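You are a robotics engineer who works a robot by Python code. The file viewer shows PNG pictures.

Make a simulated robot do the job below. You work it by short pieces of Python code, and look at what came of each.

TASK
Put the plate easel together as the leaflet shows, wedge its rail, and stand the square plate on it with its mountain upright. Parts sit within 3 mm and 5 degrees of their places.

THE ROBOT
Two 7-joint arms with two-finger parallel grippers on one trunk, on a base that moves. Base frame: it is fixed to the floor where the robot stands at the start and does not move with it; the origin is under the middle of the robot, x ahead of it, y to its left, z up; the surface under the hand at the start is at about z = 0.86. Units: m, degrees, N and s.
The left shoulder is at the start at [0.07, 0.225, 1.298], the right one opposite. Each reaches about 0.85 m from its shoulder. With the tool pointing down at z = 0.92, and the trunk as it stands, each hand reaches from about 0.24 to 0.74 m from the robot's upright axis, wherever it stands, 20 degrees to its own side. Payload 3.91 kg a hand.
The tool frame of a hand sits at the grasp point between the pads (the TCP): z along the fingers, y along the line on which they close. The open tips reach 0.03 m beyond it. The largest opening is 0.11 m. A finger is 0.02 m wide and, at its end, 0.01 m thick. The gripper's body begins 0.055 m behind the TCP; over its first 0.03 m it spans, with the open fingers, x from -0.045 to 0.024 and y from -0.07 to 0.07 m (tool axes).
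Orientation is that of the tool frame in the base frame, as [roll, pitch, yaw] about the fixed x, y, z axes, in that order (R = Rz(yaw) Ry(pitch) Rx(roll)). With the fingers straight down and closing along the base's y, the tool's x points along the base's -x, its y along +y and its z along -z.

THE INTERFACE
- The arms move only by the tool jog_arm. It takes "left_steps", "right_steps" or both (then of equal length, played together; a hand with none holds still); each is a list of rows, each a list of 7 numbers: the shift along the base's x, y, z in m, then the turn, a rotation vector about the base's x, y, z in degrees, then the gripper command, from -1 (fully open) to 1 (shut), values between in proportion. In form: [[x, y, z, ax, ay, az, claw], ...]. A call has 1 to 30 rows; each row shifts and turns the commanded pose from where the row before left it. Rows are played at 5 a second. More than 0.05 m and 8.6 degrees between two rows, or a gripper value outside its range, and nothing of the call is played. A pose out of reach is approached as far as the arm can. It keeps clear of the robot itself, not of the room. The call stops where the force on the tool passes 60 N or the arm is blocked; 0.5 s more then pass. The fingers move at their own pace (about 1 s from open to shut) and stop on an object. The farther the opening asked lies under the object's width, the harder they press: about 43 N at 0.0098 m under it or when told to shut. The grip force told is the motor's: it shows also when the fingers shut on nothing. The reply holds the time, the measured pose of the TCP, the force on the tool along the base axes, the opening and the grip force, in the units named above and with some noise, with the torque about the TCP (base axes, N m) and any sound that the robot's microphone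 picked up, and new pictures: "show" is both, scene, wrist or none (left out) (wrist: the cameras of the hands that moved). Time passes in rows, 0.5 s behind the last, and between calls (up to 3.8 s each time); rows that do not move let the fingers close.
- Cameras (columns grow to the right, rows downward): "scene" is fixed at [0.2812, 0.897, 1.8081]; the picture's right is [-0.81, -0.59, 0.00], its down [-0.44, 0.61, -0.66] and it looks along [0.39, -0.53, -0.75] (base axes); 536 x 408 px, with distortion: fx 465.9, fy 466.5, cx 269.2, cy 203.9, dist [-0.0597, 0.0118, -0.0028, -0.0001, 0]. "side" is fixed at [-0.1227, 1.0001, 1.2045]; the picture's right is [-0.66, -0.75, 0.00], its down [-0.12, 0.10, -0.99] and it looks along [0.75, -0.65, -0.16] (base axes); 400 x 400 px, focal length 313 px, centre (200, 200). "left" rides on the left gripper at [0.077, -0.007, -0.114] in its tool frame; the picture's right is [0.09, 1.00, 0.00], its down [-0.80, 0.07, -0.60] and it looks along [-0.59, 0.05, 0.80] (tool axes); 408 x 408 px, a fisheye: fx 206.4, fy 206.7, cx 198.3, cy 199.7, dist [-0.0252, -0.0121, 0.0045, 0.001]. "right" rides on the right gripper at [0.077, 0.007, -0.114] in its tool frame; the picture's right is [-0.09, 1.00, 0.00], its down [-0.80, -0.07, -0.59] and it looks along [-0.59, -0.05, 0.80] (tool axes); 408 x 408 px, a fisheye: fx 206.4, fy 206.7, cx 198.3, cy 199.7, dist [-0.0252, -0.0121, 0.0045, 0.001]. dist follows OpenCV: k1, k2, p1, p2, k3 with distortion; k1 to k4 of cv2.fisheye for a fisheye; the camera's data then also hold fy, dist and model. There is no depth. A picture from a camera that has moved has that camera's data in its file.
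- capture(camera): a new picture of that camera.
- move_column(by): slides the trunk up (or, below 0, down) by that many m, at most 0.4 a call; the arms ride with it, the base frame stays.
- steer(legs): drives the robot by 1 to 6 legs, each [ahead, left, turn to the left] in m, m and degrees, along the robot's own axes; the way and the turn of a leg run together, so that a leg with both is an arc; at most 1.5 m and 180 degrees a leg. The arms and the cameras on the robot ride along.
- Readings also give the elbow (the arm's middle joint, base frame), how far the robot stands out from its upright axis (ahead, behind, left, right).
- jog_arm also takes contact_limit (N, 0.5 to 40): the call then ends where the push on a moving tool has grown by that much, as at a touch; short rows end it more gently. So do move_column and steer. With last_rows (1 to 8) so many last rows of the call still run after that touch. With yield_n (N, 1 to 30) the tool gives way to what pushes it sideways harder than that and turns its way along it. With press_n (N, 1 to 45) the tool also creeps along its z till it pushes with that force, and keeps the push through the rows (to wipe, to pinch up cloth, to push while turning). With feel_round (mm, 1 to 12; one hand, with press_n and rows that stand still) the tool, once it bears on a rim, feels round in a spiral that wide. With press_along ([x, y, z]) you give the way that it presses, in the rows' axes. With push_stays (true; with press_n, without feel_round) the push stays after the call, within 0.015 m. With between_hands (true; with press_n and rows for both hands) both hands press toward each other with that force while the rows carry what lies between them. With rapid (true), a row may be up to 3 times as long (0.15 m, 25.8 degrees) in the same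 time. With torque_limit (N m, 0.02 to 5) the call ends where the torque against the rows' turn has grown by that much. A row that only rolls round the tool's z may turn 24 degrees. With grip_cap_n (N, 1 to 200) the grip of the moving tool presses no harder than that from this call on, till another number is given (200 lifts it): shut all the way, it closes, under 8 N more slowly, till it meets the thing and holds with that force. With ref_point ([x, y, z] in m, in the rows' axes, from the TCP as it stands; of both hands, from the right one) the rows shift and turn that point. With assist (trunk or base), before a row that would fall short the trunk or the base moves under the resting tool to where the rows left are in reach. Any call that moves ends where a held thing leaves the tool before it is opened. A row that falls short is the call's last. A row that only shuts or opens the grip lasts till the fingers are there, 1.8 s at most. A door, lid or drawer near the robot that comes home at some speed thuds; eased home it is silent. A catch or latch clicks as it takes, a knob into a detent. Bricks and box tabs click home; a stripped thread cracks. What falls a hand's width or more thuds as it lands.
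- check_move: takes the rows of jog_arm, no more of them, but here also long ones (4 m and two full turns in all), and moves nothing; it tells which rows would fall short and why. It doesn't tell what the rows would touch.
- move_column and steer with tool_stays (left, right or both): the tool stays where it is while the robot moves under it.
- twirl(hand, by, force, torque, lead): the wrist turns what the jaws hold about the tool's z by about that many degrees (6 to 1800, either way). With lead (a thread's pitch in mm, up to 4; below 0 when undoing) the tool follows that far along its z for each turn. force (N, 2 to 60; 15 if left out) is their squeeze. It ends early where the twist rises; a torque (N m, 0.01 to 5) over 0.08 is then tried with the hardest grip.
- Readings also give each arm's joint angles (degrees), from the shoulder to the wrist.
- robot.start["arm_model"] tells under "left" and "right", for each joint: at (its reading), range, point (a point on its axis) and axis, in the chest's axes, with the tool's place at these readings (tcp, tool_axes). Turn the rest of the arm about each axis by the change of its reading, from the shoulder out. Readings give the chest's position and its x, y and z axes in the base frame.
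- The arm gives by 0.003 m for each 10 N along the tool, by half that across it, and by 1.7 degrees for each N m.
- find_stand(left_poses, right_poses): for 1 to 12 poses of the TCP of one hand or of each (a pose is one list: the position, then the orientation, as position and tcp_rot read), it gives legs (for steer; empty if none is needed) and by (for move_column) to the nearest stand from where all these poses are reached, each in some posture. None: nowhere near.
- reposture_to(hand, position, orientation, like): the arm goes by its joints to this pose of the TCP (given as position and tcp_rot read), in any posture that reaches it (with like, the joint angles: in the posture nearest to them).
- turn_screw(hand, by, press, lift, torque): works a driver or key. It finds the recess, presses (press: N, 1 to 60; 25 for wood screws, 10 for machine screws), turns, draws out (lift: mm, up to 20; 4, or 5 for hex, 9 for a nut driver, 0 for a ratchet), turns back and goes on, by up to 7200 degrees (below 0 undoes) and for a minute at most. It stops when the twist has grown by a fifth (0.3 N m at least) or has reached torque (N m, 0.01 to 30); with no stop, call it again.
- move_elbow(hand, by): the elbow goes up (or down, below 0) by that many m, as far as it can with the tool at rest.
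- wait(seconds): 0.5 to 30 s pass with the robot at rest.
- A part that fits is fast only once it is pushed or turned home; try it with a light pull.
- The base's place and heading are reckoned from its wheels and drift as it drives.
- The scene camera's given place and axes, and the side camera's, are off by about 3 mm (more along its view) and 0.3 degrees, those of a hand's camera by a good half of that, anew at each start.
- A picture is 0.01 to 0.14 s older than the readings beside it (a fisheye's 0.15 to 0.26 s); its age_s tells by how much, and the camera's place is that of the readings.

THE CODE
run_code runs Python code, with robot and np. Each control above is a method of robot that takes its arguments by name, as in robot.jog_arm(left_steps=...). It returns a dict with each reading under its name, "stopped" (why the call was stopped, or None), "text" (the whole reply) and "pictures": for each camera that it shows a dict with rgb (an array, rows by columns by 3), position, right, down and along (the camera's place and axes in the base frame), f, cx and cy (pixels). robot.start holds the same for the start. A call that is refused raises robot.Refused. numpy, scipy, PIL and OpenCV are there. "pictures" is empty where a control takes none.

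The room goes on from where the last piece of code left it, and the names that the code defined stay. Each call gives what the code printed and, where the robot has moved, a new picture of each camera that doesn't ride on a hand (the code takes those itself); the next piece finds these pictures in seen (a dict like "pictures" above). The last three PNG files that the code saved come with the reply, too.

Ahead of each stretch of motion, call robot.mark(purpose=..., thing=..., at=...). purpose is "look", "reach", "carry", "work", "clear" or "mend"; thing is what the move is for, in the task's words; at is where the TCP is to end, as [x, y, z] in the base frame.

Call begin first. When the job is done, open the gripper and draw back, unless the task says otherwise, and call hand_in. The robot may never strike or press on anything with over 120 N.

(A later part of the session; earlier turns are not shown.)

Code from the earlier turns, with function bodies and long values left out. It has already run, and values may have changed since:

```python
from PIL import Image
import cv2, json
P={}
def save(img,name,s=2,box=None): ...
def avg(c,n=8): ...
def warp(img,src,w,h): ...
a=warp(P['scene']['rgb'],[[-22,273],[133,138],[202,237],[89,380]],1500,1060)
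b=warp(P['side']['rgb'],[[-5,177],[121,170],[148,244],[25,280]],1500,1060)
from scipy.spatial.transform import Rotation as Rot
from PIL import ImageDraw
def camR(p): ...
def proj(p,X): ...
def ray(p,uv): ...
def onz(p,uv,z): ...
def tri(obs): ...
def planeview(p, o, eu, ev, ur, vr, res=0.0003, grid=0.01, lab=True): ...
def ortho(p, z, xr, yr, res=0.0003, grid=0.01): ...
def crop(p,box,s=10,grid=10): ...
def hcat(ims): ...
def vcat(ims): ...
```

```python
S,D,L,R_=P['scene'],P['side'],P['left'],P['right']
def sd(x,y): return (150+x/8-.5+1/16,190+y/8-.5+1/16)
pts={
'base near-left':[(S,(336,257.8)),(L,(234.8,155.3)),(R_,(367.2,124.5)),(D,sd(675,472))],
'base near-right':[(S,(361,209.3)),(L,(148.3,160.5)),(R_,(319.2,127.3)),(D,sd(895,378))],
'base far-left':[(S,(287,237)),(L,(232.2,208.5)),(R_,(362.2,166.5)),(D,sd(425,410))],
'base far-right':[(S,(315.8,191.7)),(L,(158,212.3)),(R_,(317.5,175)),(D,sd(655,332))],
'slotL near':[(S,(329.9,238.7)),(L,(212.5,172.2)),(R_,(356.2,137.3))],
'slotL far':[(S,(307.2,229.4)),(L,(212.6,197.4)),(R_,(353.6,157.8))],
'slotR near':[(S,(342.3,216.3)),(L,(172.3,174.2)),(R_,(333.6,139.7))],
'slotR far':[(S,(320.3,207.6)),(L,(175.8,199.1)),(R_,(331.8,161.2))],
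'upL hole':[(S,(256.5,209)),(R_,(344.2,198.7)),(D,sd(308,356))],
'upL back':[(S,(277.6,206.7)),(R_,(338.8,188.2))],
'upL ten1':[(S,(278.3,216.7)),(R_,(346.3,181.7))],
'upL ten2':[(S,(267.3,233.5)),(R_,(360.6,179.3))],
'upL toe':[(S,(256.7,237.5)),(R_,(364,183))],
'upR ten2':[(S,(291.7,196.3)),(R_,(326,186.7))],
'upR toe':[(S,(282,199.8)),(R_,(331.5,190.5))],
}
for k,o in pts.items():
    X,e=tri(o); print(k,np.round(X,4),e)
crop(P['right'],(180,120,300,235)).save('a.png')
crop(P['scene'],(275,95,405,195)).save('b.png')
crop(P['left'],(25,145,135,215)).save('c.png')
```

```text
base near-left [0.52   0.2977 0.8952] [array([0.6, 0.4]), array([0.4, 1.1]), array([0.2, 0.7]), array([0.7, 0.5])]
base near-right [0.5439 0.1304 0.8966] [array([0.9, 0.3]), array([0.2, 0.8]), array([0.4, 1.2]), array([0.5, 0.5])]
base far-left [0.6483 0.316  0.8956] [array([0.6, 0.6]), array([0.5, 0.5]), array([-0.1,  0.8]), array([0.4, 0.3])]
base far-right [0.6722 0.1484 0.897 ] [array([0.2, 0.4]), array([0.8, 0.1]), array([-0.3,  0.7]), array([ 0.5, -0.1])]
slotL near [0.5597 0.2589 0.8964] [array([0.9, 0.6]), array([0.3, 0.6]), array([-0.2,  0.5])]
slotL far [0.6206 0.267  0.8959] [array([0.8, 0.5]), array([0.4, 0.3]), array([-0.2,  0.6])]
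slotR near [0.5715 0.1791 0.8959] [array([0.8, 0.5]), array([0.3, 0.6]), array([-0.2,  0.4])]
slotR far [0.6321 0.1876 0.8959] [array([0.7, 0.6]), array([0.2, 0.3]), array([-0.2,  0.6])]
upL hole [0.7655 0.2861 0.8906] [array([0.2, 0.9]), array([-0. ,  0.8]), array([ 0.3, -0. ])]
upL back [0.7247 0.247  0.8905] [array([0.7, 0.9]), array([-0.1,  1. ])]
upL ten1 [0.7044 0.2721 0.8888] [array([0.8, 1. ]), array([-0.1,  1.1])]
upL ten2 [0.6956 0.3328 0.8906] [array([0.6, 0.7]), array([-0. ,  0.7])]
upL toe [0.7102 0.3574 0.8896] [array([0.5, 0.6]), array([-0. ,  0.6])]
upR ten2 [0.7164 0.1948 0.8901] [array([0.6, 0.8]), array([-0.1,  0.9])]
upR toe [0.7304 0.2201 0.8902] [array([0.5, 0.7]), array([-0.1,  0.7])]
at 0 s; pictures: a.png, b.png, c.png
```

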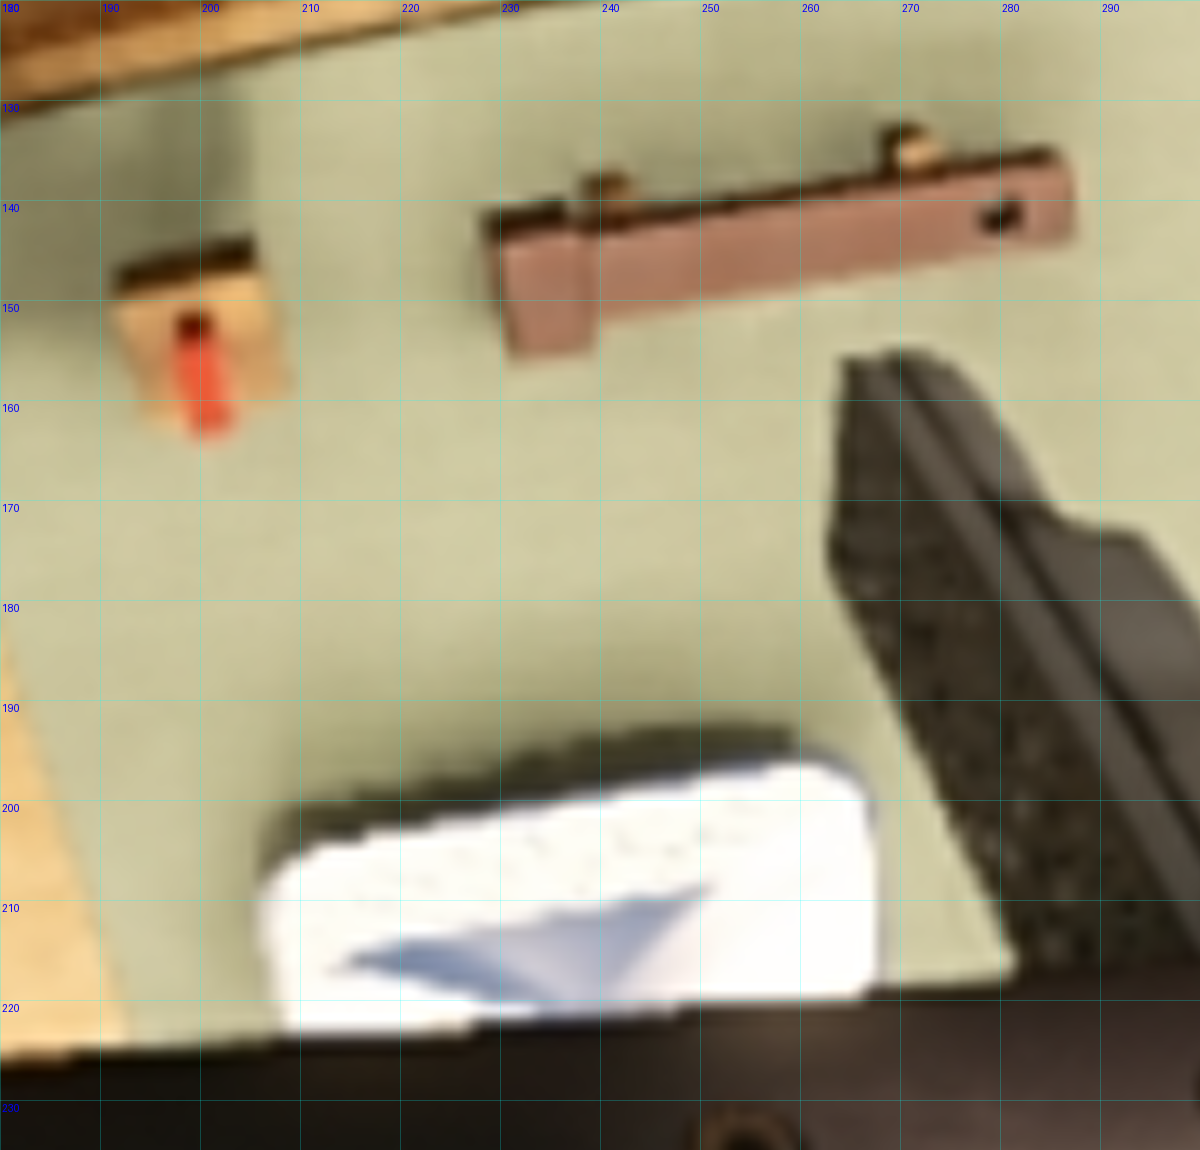

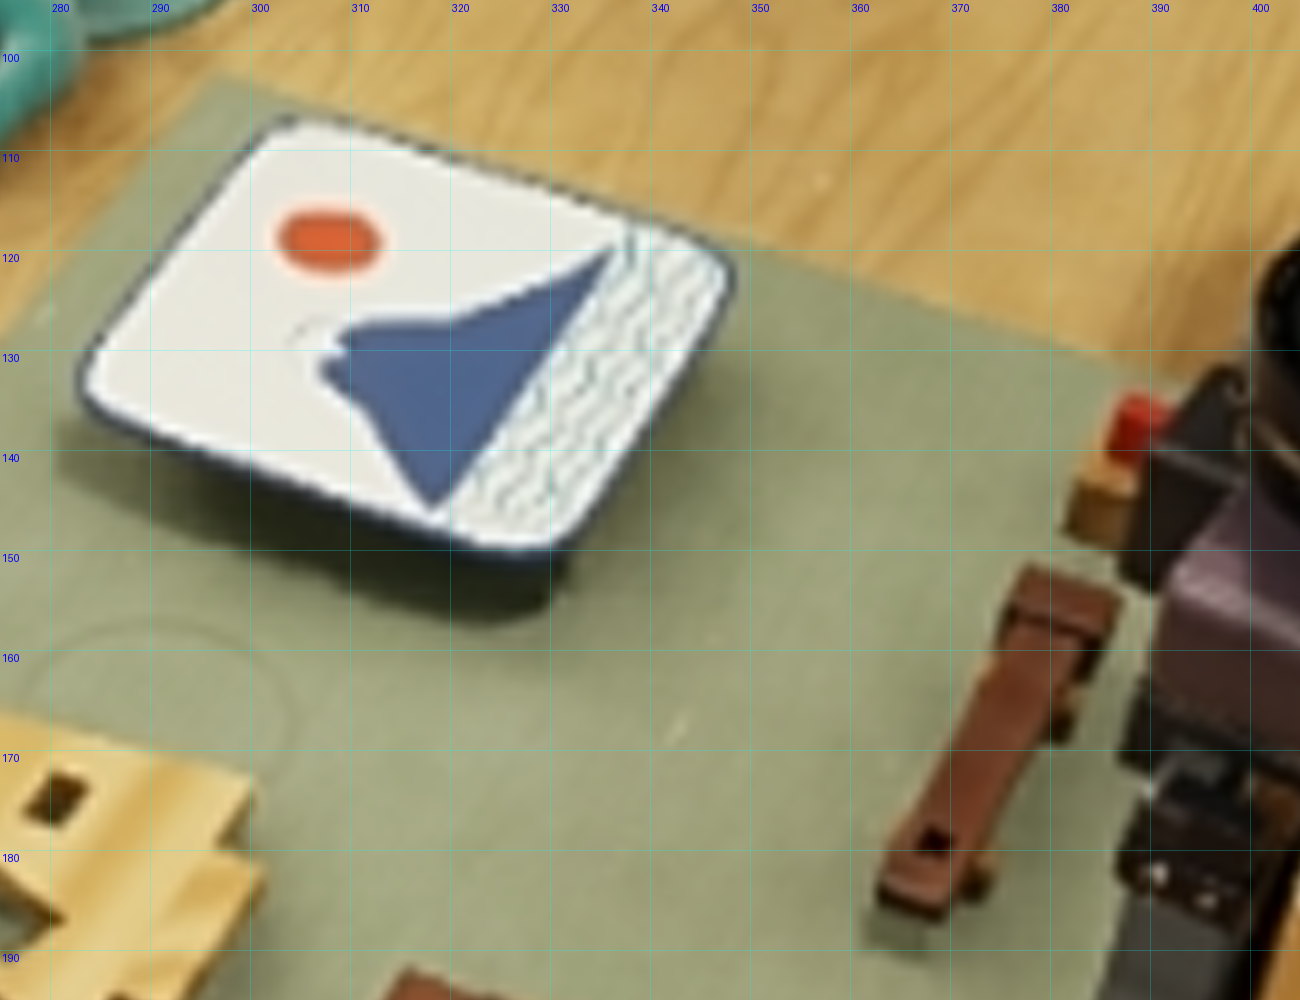

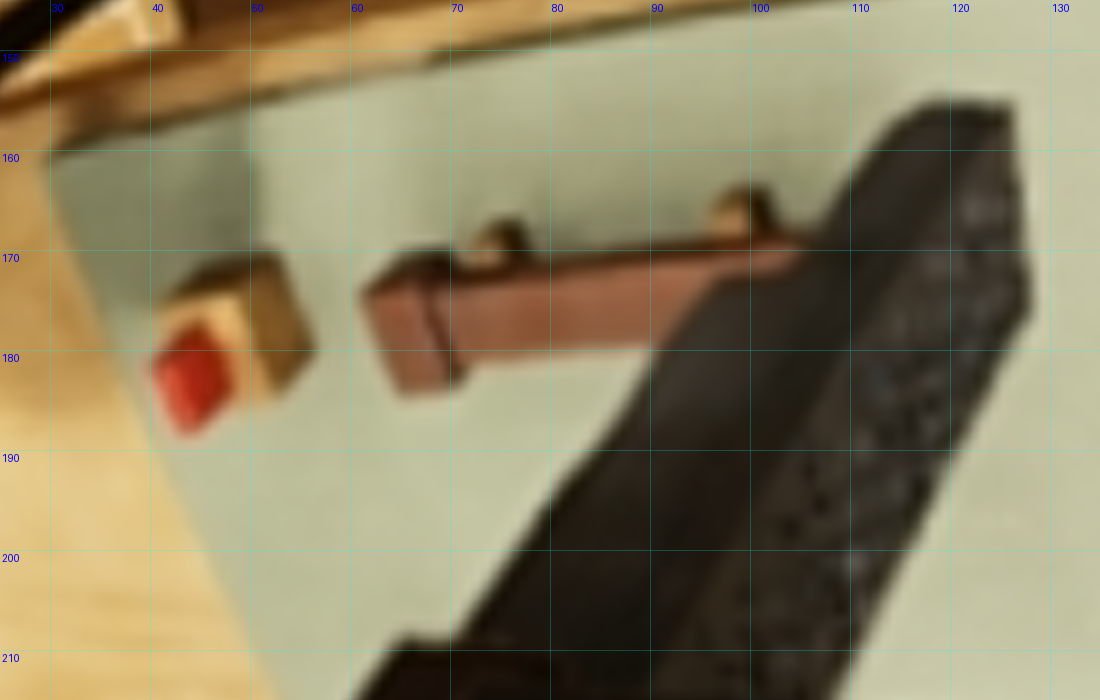

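```python
def fix(p):
    p=dict(p)
    if not p.get('fixed'): p['cx']-=.5; p['cy']-=.5; p['fixed']=True
    return p
def avg(c,n=6):
    ims=[];pos=[];Rs=[]
    for i in range(n):
        p=robot.capture(camera=c)['pictures'][c]; ims.append(p['rgb'].astype(float)); pos.append(p['position']); Rs.append(camR(p))
    p=dict(p); p['rgb']=np.clip(np.mean(ims,0)+.5,0,255).astype(np.uint8); p['position']=np.mean(pos,0)
    U,_,Vt=np.linalg.svd(np.mean(Rs,0)); M=U@Vt; p['right'],p['down'],p['along']=M
    p['pos_sd']=np.std(pos,0)
    return fix(p)
old={id(P[c]):c for c in P}
pts={k:[(old[id(p)],uv) for p,uv in o] for k,o in pts.items()}
P={c:avg(c,10) for c in ['scene','side','left','right']}; P0=dict(P)
print([P[c]['pos_sd'] for c in P])
S,D,L,R_=P['scene'],P['side'],P['left'],P['right']
pts.update({
'rail hole':[('scene',(368.5,179.2)),('right',(280,141.6))],
'rail head far-right':[('scene',(377.7,151.4)),('right',(231.3,156.4)),('left',(65,185))],
'rail head near-right':[('scene',(387.3,154.7)),('right',(229.5,143.8)),('left',(61,174.3))],
'rail tip far':[('scene',(362.7,183)),('right',(287.7,144))],
'wedge top':[('right',(200.3,158.8)),('left',(42.6,184.7)),('side',sd(1135,222))],
'wedge blk':[('right',(206.2,146.8)),('left',(48.7,174.2))],
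'plate mtnR':[('right',(213,216.8)),('scene',(336.5,119.5))],
'plate mtnL':[('right',(252,208.3)),('scene',(318.5,146.3))],
'sun':[('side',sd(708,196)),('scene',(308,119))],
'mat near-left':[('side',sd(668,597)),('scene',(339.5,287.3)),('left',(259.5,134.5)),('right',(374.7,108.5))],
})
Q={}
for k,o in pts.items():
    X,e=tri([(P[c],uv) for c,uv in o]); Q[k]=X; print(k,np.round(X,4),e)
C0=np.mean([Q[k] for k in Q if k.startswith('base')],0)
d=Q['base near-left']+Q['base far-left']-Q['base near-right']-Q['base far-right']
yaw=np.arctan2(-d[0],d[1]); print(C0,np.degrees(yaw))
eu=np.array([np.cos(yaw),np.sin(yaw),0]); ev=np.array([-np.sin(yaw),np.cos(yaw),0]); ez=np.array([0,0,1.])
O=np.array([C0[0],C0[1],0])
def W(u,v,z): return O+u*eu+v*ev+z*ez
def M(X): X=np.array(X)-O; return np.array([X@eu,X@ev,X@ez]).T
def mtop(p,z,ur,vr,res=0.0003,grid=0.01): return planeview(p,O+z*ez,ev,eu,(vr[1],vr[0]),(ur[1],ur[0]),res,grid)
for k in Q: print(k,np.round(M(Q[k])*1000,1))
mtop(S,0.890,(0.08,0.32),(-0.16,0.14),0.0002).save('a.png')
mtop(L,0.896,(-0.09,0.09),(-0.11,0.11),0.0002).save('b.png')
mtop(R_,0.89,(-0.09,0.06),(-0.42,-0.14),0.0002).save('c.png')
```

```text
[array([5.55111512e-17, 0.00000000e+00, 0.00000000e+00]), array([0.00000000e+00, 0.00000000e+00, 2.22044605e-16]), array([5.55111512e-17, 0.00000000e+00, 2.22044605e-16]), array([1.11022302e-16, 2.77555756e-17, 2.22044605e-16])]
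base near-left [0.5194 0.2984 0.8954] [array([0.2, 0.2]), array([0.3, 0.4]), array([-0.1,  0.1]), array([0.2, 0. ])]
base near-right [0.5434 0.1311 0.8964] [array([0.4, 0.1]), array([0. , 0.1]), array([0.1, 0.4]), array([-0. ,  0.1])]
base far-left [0.6475 0.3166 0.8961] [array([0.2, 0.3]), array([ 0.4, -0.1]), array([-0.3,  0.1]), array([-0. , -0.3])]
base far-right [0.6714 0.1491 0.8972] [array([-0.2,  0.1]), array([ 0.5, -0.6]), array([-0.5, -0. ]), array([-0. , -0.5])]
slotL near [0.5593 0.2598 0.8977] [array([0.4, 0.1]), array([0.3, 0.3]), array([-0.2,  0.1])]
slotL far [0.6201 0.2679 0.8974] [array([0.3, 0. ]), array([0.4, 0. ]), array([-0.2,  0.2])]
slotR near [0.5711 0.1801 0.897 ] [array([0.2, 0. ]), array([0.3, 0.3]), array([-0.2, -0. ])]
slotR far [0.6316 0.1887 0.8973] [array([0.2, 0.1]), array([ 0.2, -0. ]), array([-0.1,  0.2])]
upL hole [0.7642 0.2864 0.8907] [array([0. , 0.6]), array([-0.3, -0. ]), array([-0.1, -0.5])]
upL back [0.7237 0.2479 0.892 ] [array([0.4, 0.5]), array([-0. ,  0.5])]
upL ten1 [0.7035 0.273  0.8903] [array([0.4, 0.5]), array([-0. ,  0.6])]
upL ten2 [0.6946 0.3337 0.8922] [array([0.2, 0.2]), array([-0. ,  0.2])]
upL toe [0.7092 0.3583 0.8912] [array([0.1, 0.1]), array([-0. ,  0.1])]
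upR ten2 [0.7154 0.1958 0.8914] [array([0.2, 0.3]), array([-0. ,  0.3])]
upR toe [0.7293 0.221  0.8916] [array([0.1, 0.2]), array([-0. ,  0.2])]
rail hole [0.5786 0.0283 0.9007] [array([-0.1, -0.1]), array([-0. , -0.1])]
rail head far-right [ 0.6089 -0.0829  0.9038] [array([-0.2, -0.1]), array([ 0. , -0.2]), array([-0.1, -0.1])]
rail head near-right [ 0.5796 -0.0864  0.9038] [array([-0.,  0.]), array([0., 0.]), array([-0., -0.])]
rail tip far [0.585  0.0487 0.8992] [array([-0.1, -0. ]), array([-0. , -0.1])]
wedge top [ 0.6041 -0.1501  0.9163] [array([ 0. , -0.1]), array([0. , 0.3]), array([0.1, 0.1])]
wedge blk [ 0.5859 -0.1359  0.8956] [array([-0.1, -0.2]), array([0. , 0.2])]
plate mtnR [ 0.7737 -0.1306  0.9092] [array([-0.,  0.]), array([0., 0.])]
plate mtnL [ 0.7705 -0.0224  0.8848] [array([ 0.2, -1.3]), array([-0.6, -1. ])]
sun [ 0.8515 -0.0898  0.9001] [array([ 0.3, -0.1]), array([-0.5,  0.2])]
mat near-left [0.4759 0.3481 0.8699] [array([ 0.2, -0.3]), array([0.6, 0.4]), array([ 0.9, -0.5]), array([-0.5,  1. ])]
[0.59540763 0.22378397 0.89626466] 8.12959168718698
base near-left [-64.7  84.6 895.4]
base near-right [-64.6 -84.4 896.4]
base far-left [ 64.7  84.5 896.1]
base far-right [ 64.6 -84.6 897.2]
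slotL near [-30.6  40.8 897.7]
slotL far [ 30.7  40.2 897.4]
slotR near [-30.2 -39.8 897. ]
slotR far [ 30.9 -39.9 897.3]
upL hole [175.9  38.2 890.7]
upL back [130.5   5.7 892. ]
upL ten1 [114.   33.5 890.3]
upL ten2 [113.8  94.8 892.2]
upL toe [131.7 117.  891.2]
upR ten2 [114.8 -44.7 891.4]
upR toe [132.2 -21.7 891.6]
rail hole [ -44.3 -191.1  900.7]
rail head far-right [ -30.  -305.5  903.8]
rail head near-right [ -59.5 -304.8  903.8]
rail tip far [ -35.  -171.8  899.2]
wedge top [ -44.2 -371.3  916.3]
wedge blk [ -60.2 -354.7  895.6]
plate mtnR [ 126.4 -376.1  909.2]
plate mtnL [ 138.5 -268.5  884.8]
sun [ 209.2 -346.7  900.1]
mat near-left [-100.7  140.   869.9]
at 0 s; pictures: a.png, b.png, c.png
```

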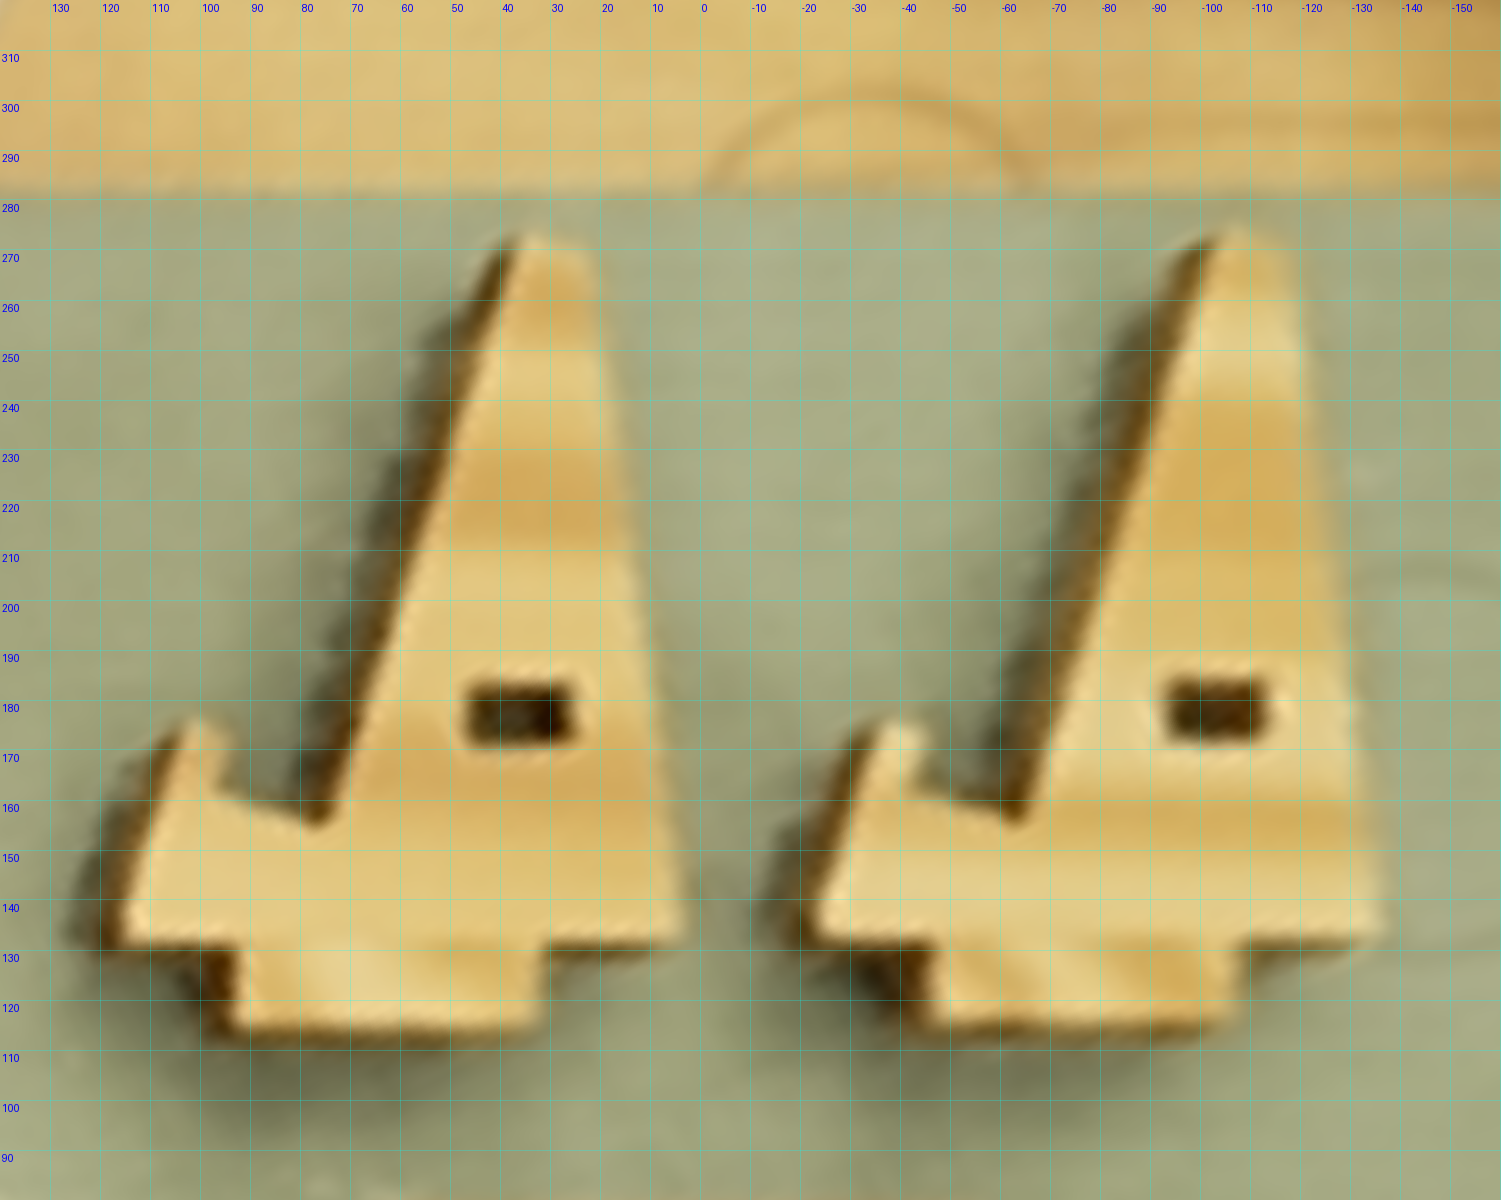

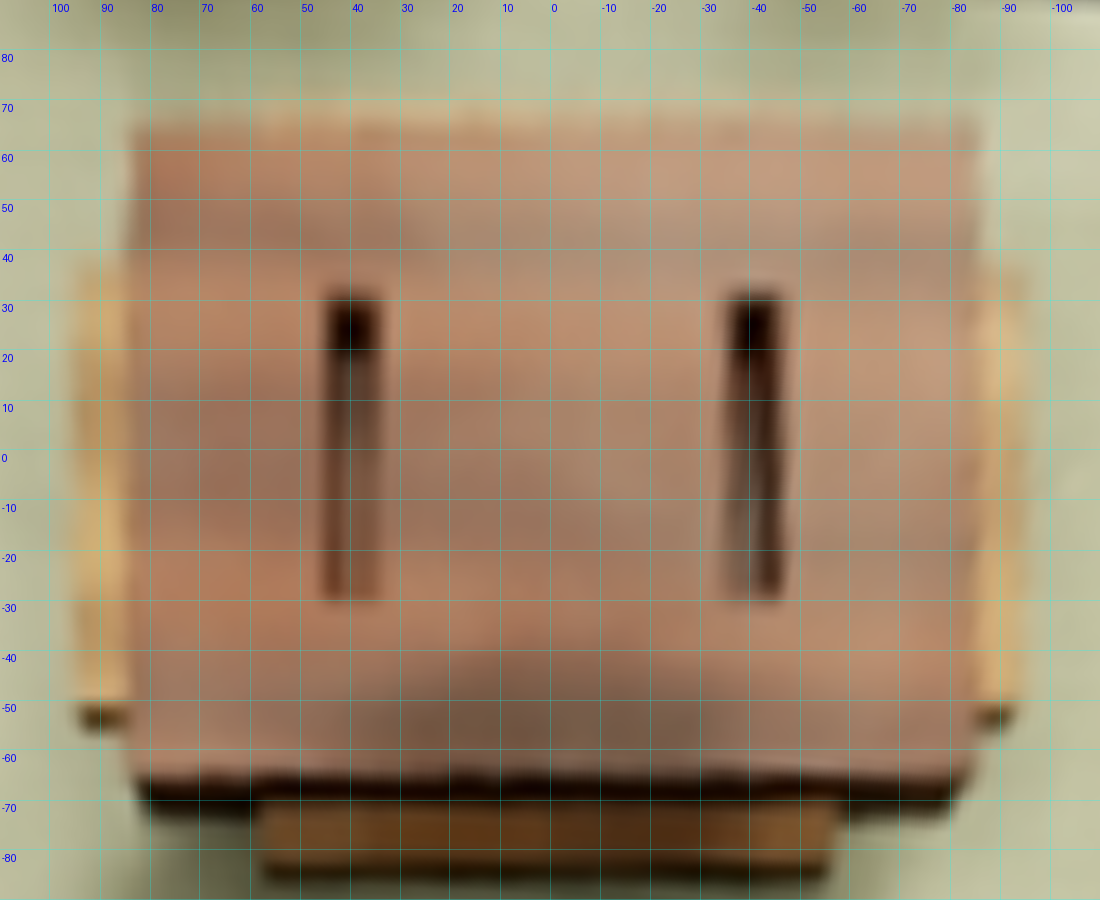

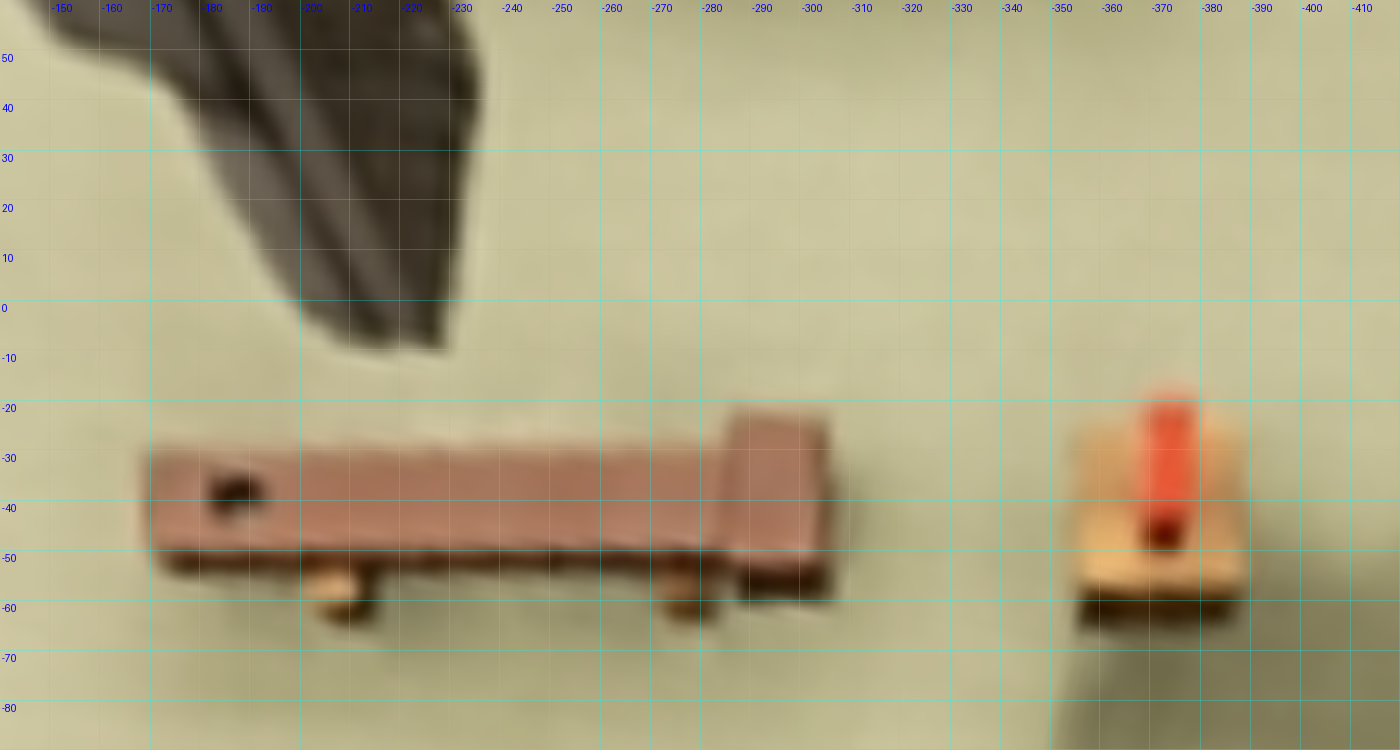

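```python
hcat([mtop(S,0.905,(0.06,0.28),(-0.43,-0.20),0.0003),mtop(R_,0.905,(0.06,0.28),(-0.43,-0.20),0.0003)]).save('a.png')
vcat([crop(D,(210,200,275,232),20,5),crop(D,(165,218,230,250),20,5)]).save('b.png')
crop(D,(240,0,400,190),7).save('c.png')
print('table edge',[np.round(M(onz(L,uv,0.86)),3) for uv in [(200,131.5),(300,131),(100,145)]])
print('base front',[np.round(onz(L,uv,z),3) for uv in [(150,50),(172,50)] for z in (0.05,0.15,0.25)])
print(tri([(L,(172,48)),(R_,(236,40))]))
print('mat right',M(onz(R_,(166,136),0.87)),M(onz(R_,(193,224),0.87)),M(onz(S,(296.5,102),0.87)))
print('leaflet',[tri([(S,a),(D,b)])[0].round(3) for a,b in [((132,139),(120,171)),((201.5,237),(147,244)),((89,379),(25,280))]])
```

```text
table edge [array([-0.105,  0.019,  0.86 ]), array([-0.108,  0.235,  0.86 ]), array([-0.098, -0.201,  0.86 ])]
base front [array([ 0.252, -0.064,  0.05 ]), array([ 0.262, -0.041,  0.15 ]), array([ 0.271, -0.018,  0.25 ]), array([0.254, 0.06 , 0.05 ]), array([0.263, 0.073, 0.15 ]), array([0.272, 0.086, 0.25 ])]
(array([0.25326866, 0.07362675, 0.16170812]), [array([0. , 0.1]), array([-0. , -0.1])])
mat right [-0.09657024 -0.43774963  0.87      ] [ 0.17501681 -0.44218257  0.87      ] [ 0.29289382 -0.44589139  0.87      ]
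leaflet [array([0.994, 0.437, 1.119]), array([0.838, 0.421, 0.86 ]), array([0.785, 0.834, 0.857])]
at 0 s; pictures: a.png, b.png, c.png
```

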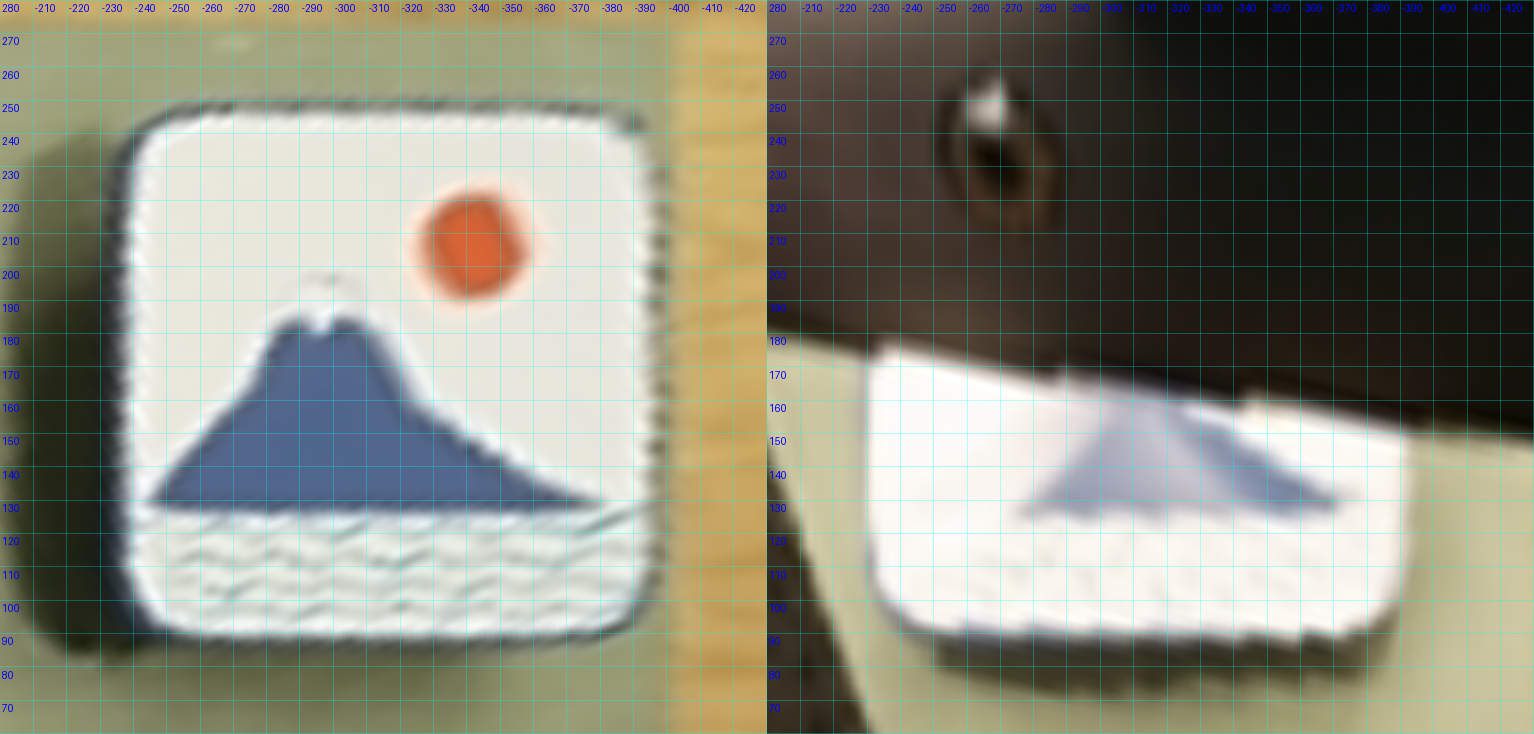

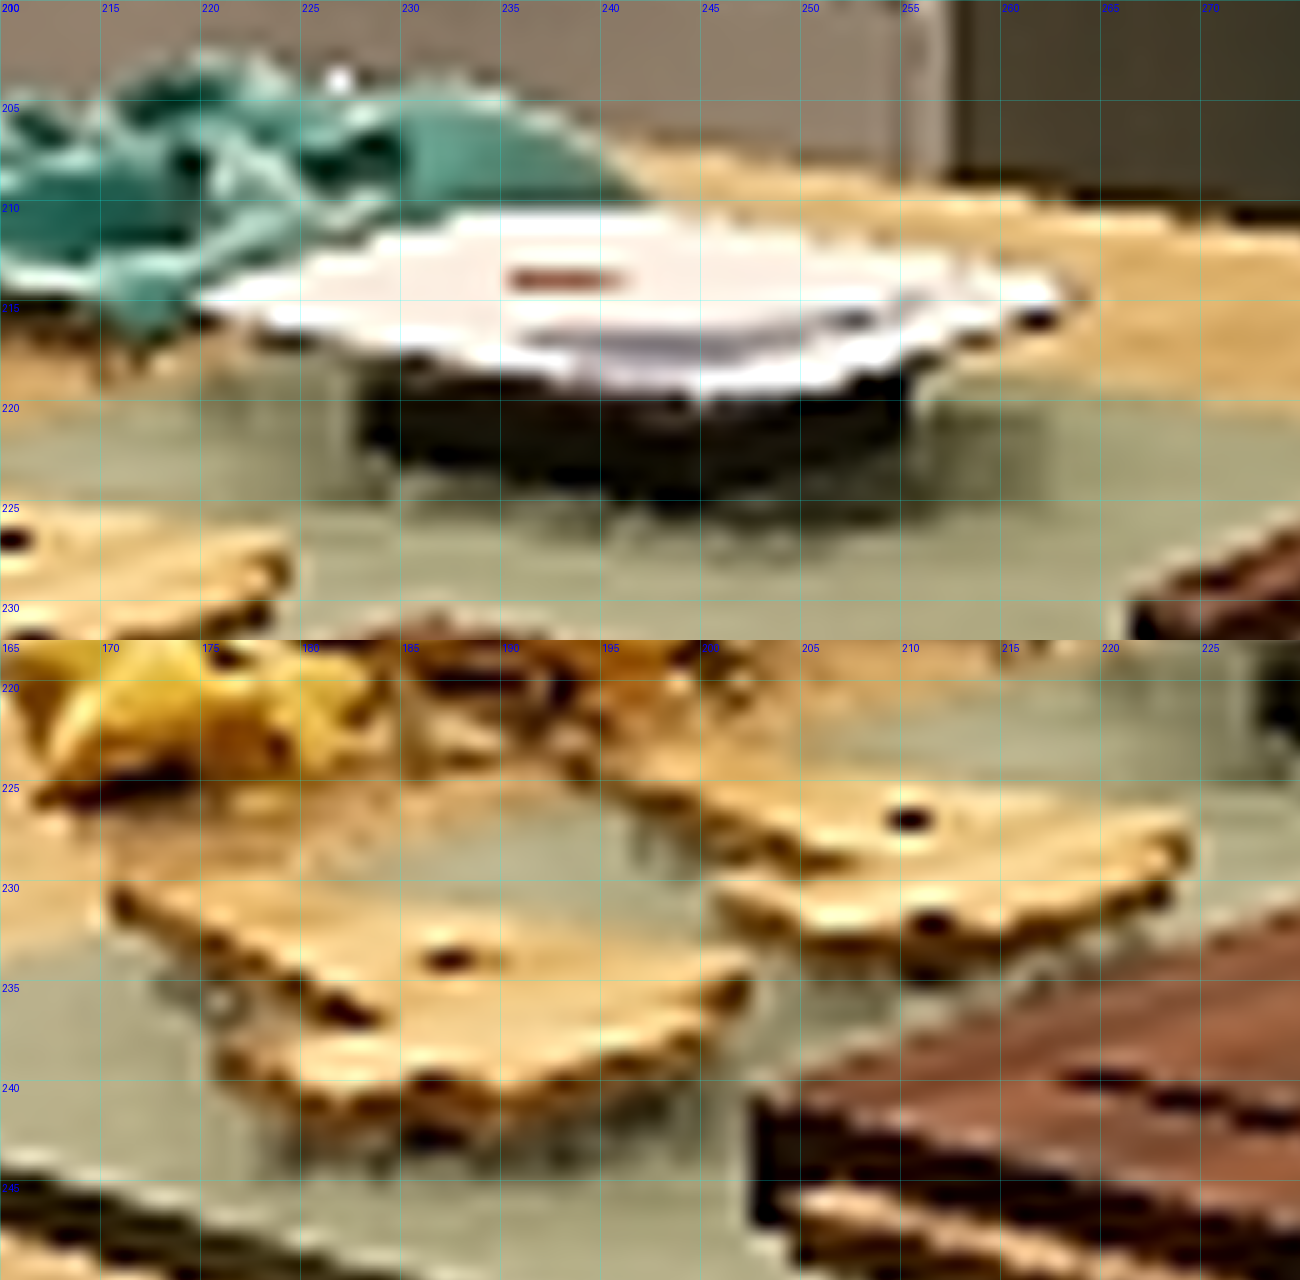

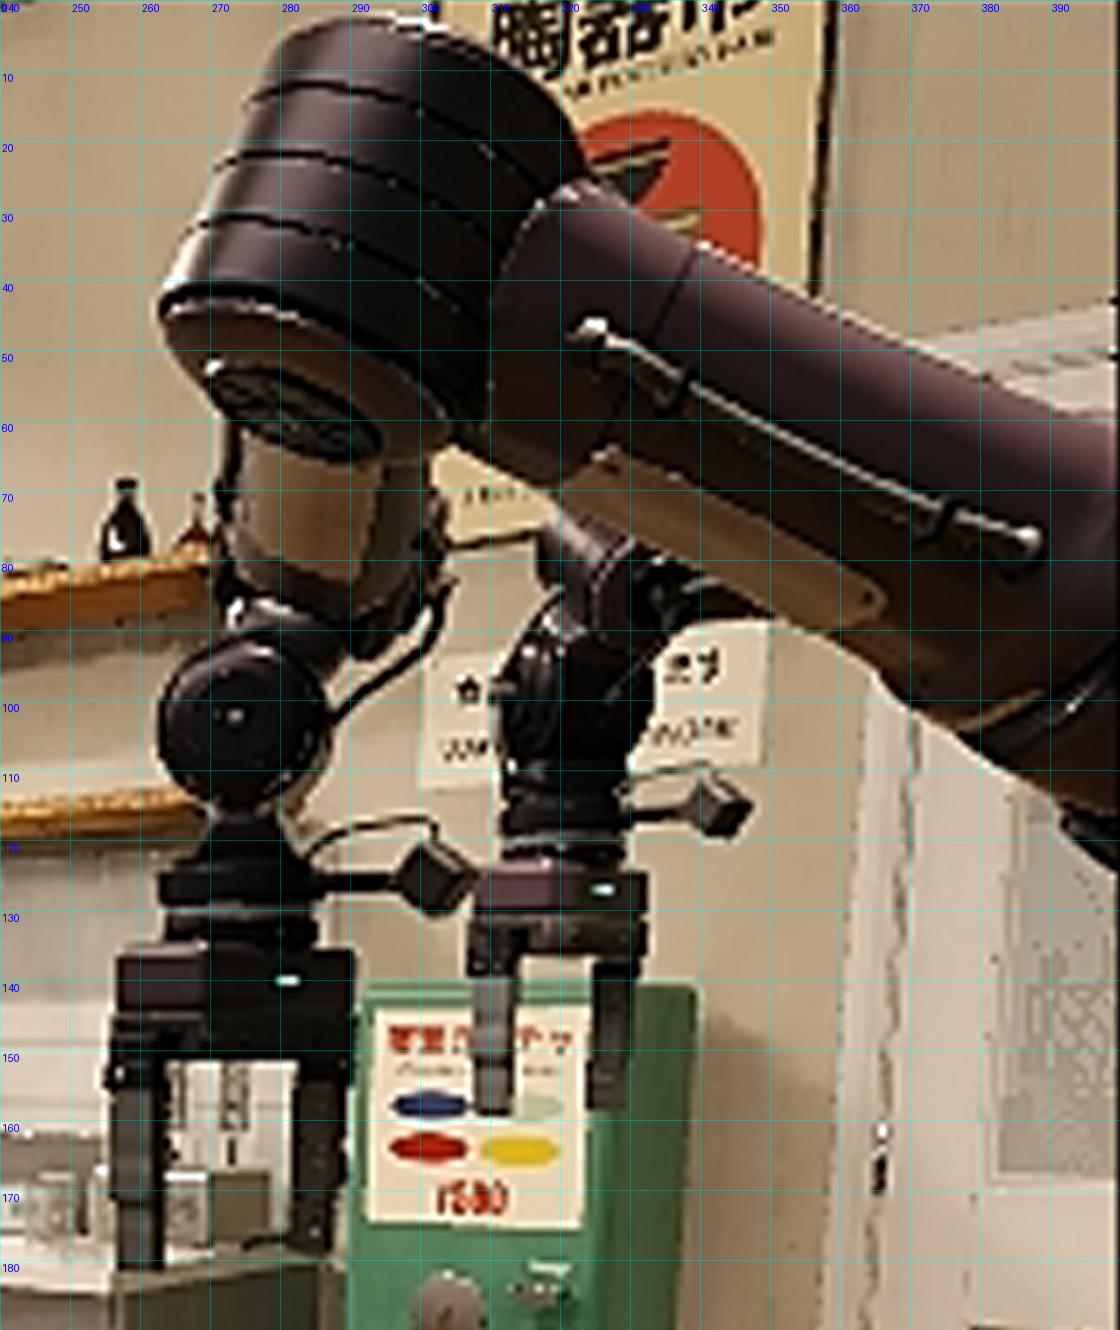

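```python
st=robot.start
def Rrpy(r): return Rot.from_euler('xyz',r,degrees=True).as_matrix()
def rpy(Rm): return Rot.from_matrix(Rm).as_euler('xyz',degrees=True)
AM=st['arm_model']
def fk(h,q,full=False):
    m=AM[h]; Rm=np.eye(3); t=np.zeros(3); pts=[]; axs=[]
    for i in range(7):
        a=np.array(m['axis'][i]); a=a/np.linalg.norm(a); p=np.array(m['point'][i])
        pts.append(Rm@p+t); axs.append(Rm@a)
        th=np.radians(q[i]-m['at'][i]); K=np.array([[0,-a[2],a[1]],[a[2],0,-a[0]],[-a[1],a[0],0]])
        Ri=np.eye(3)+np.sin(th)*K+(1-np.cos(th))*K@K
        t=Rm@(p-Ri@p)+t; Rm=Rm@Ri
    X=Rm@np.array(m['tcp'])+t; T=Rm@np.array(m['tool_axes']).T
    return (X,T,np.array(pts),np.array(axs)) if full else (X,T)
def ik(h,X,T,q0,it=80,mid=0.02):
    rg=np.array(AM[h]['range']); q=np.array(q0,float)
    for k in range(it):
        x,t,p,a=fk(h,q,True)
        e=np.r_[X-x,0.3*Rot.from_matrix(T@t.T).as_rotvec()]
        J=np.vstack([np.cross(a,x-p).T,0.3*a.T])
        Ji=J.T@np.linalg.inv(J@J.T+1e-4*np.eye(6))
        n=(q-rg.mean(1))/(np.diff(rg).ravel()/2)
        dq=Ji@e-(mid*10 if k<it-10 else 0)*(np.eye(7)-Ji@J)@(n**5)
        dq*=min(1,0.3/np.abs(dq).max())
        q=np.clip(q+np.degrees(dq),rg[:,0],rg[:,1])
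    return q,np.linalg.norm(e),np.min(np.minimum(q-rg[:,0],rg[:,1]-q))
for h,p in (('left',L),('right',R_)):
    T=Rrpy(st[h+'_tcp_rot']); X=np.array(st[h+'_position'])
    print(h,T.T@(p['position']-X),(camR(p)@T).round(4))
T=Rrpy(st['right_tcp_rot']); X=np.array(st['right_position'])
hcat([planeview(R_,X+s*0.055*T[:,1],T[:,0],T[:,2],(-0.04,0.04),(-0.06,0.05),0.00015) for s in (-1,1)]).save('a.png')
print(fk('right',[0]*7,True)[2].round(3),fk('right',[0]*7))
```

```text
left [ 0.0765     -0.00719913 -0.11408761] [[ 8.710e-02  9.962e-01 -3.000e-04]
 [-8.014e-01  6.990e-02 -5.940e-01]
 [-5.917e-01  5.200e-02  8.044e-01]]
right [ 0.07670126  0.00510114 -0.11394312] [[-8.630e-02  9.963e-01  1.000e-04]
 [-8.025e-01 -6.950e-02 -5.926e-01]
 [-5.904e-01 -5.120e-02  8.055e-01]]
[[ 0.065 -0.156  0.   ]
 [ 0.065 -0.226  0.   ]
 [ 0.065 -0.226 -0.09 ]
 [ 0.086 -0.225 -0.3  ]
 [ 0.067 -0.225 -0.585]
 [ 0.067 -0.225 -0.66 ]
 [ 0.068 -0.225 -0.715]] (array([ 0.06825388, -0.22520717, -0.84978371]), array([[-1.00001903e+00, -1.90190596e-04,  4.26074732e-03],
       [-1.90744740e-04,  9.99999902e-01,  5.74959673e-04],
       [-4.26081730e-03,  5.74888361e-04, -1.00001896e+00]]))
at 0 s; pictures: a.png
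```

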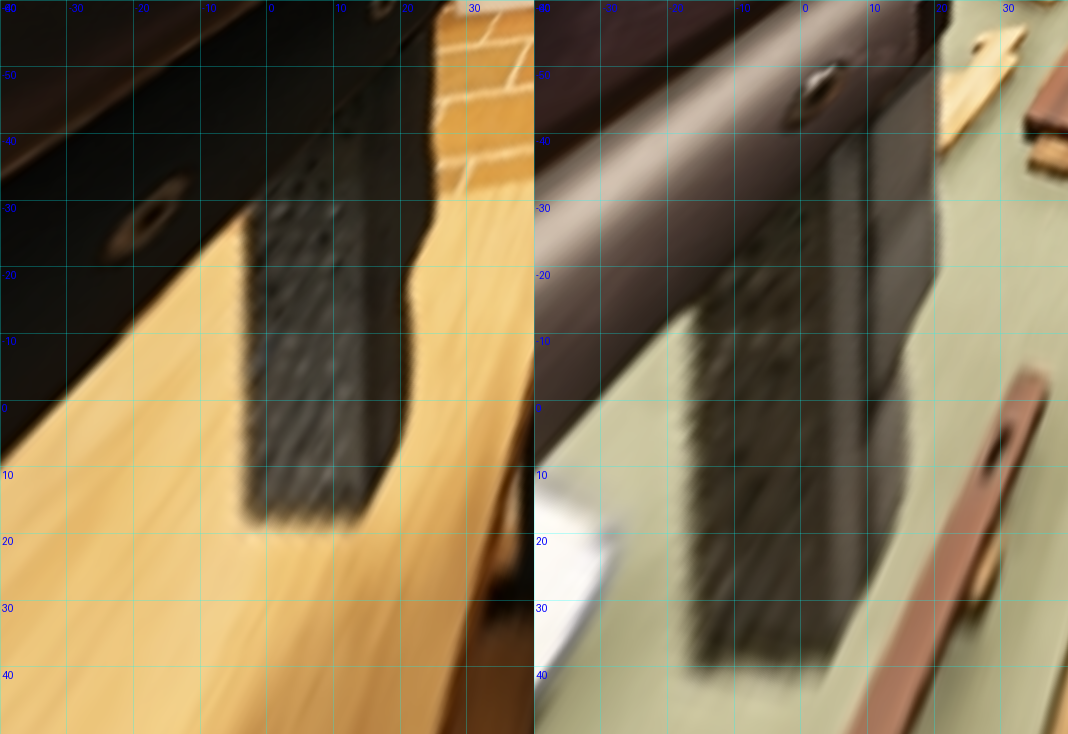

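```python
r=robot.capture(camera='right'); print(r.keys(), r['text'])
print({k:{a:b for a,b in v.items() if a!='rgb'} for k,v in st['pictures'].items()}.keys())
T=Rrpy(st['left_tcp_rot']); X=np.array(st['left_position'])
hcat([planeview(L,X+s*0.055*T[:,1],T[:,0],T[:,2],(-0.04,0.04),(-0.06,0.05),0.00015) for s in (-1,1)]).save('a.png')
vcat([hcat([crop(L,(85,145,145,225),10),crop(L,(250,145,310,225),10)]),hcat([crop(R_,(85,145,145,225),10),crop(R_,(250,145,310,225),10)])]).save('b.png')
```

```text
dict_keys(['stopped', 'text', 'taken', 'pictures']) taken
dict_keys(['scene', 'right', 'left', 'side'])
at 0 s; pictures: a.png, b.png
```

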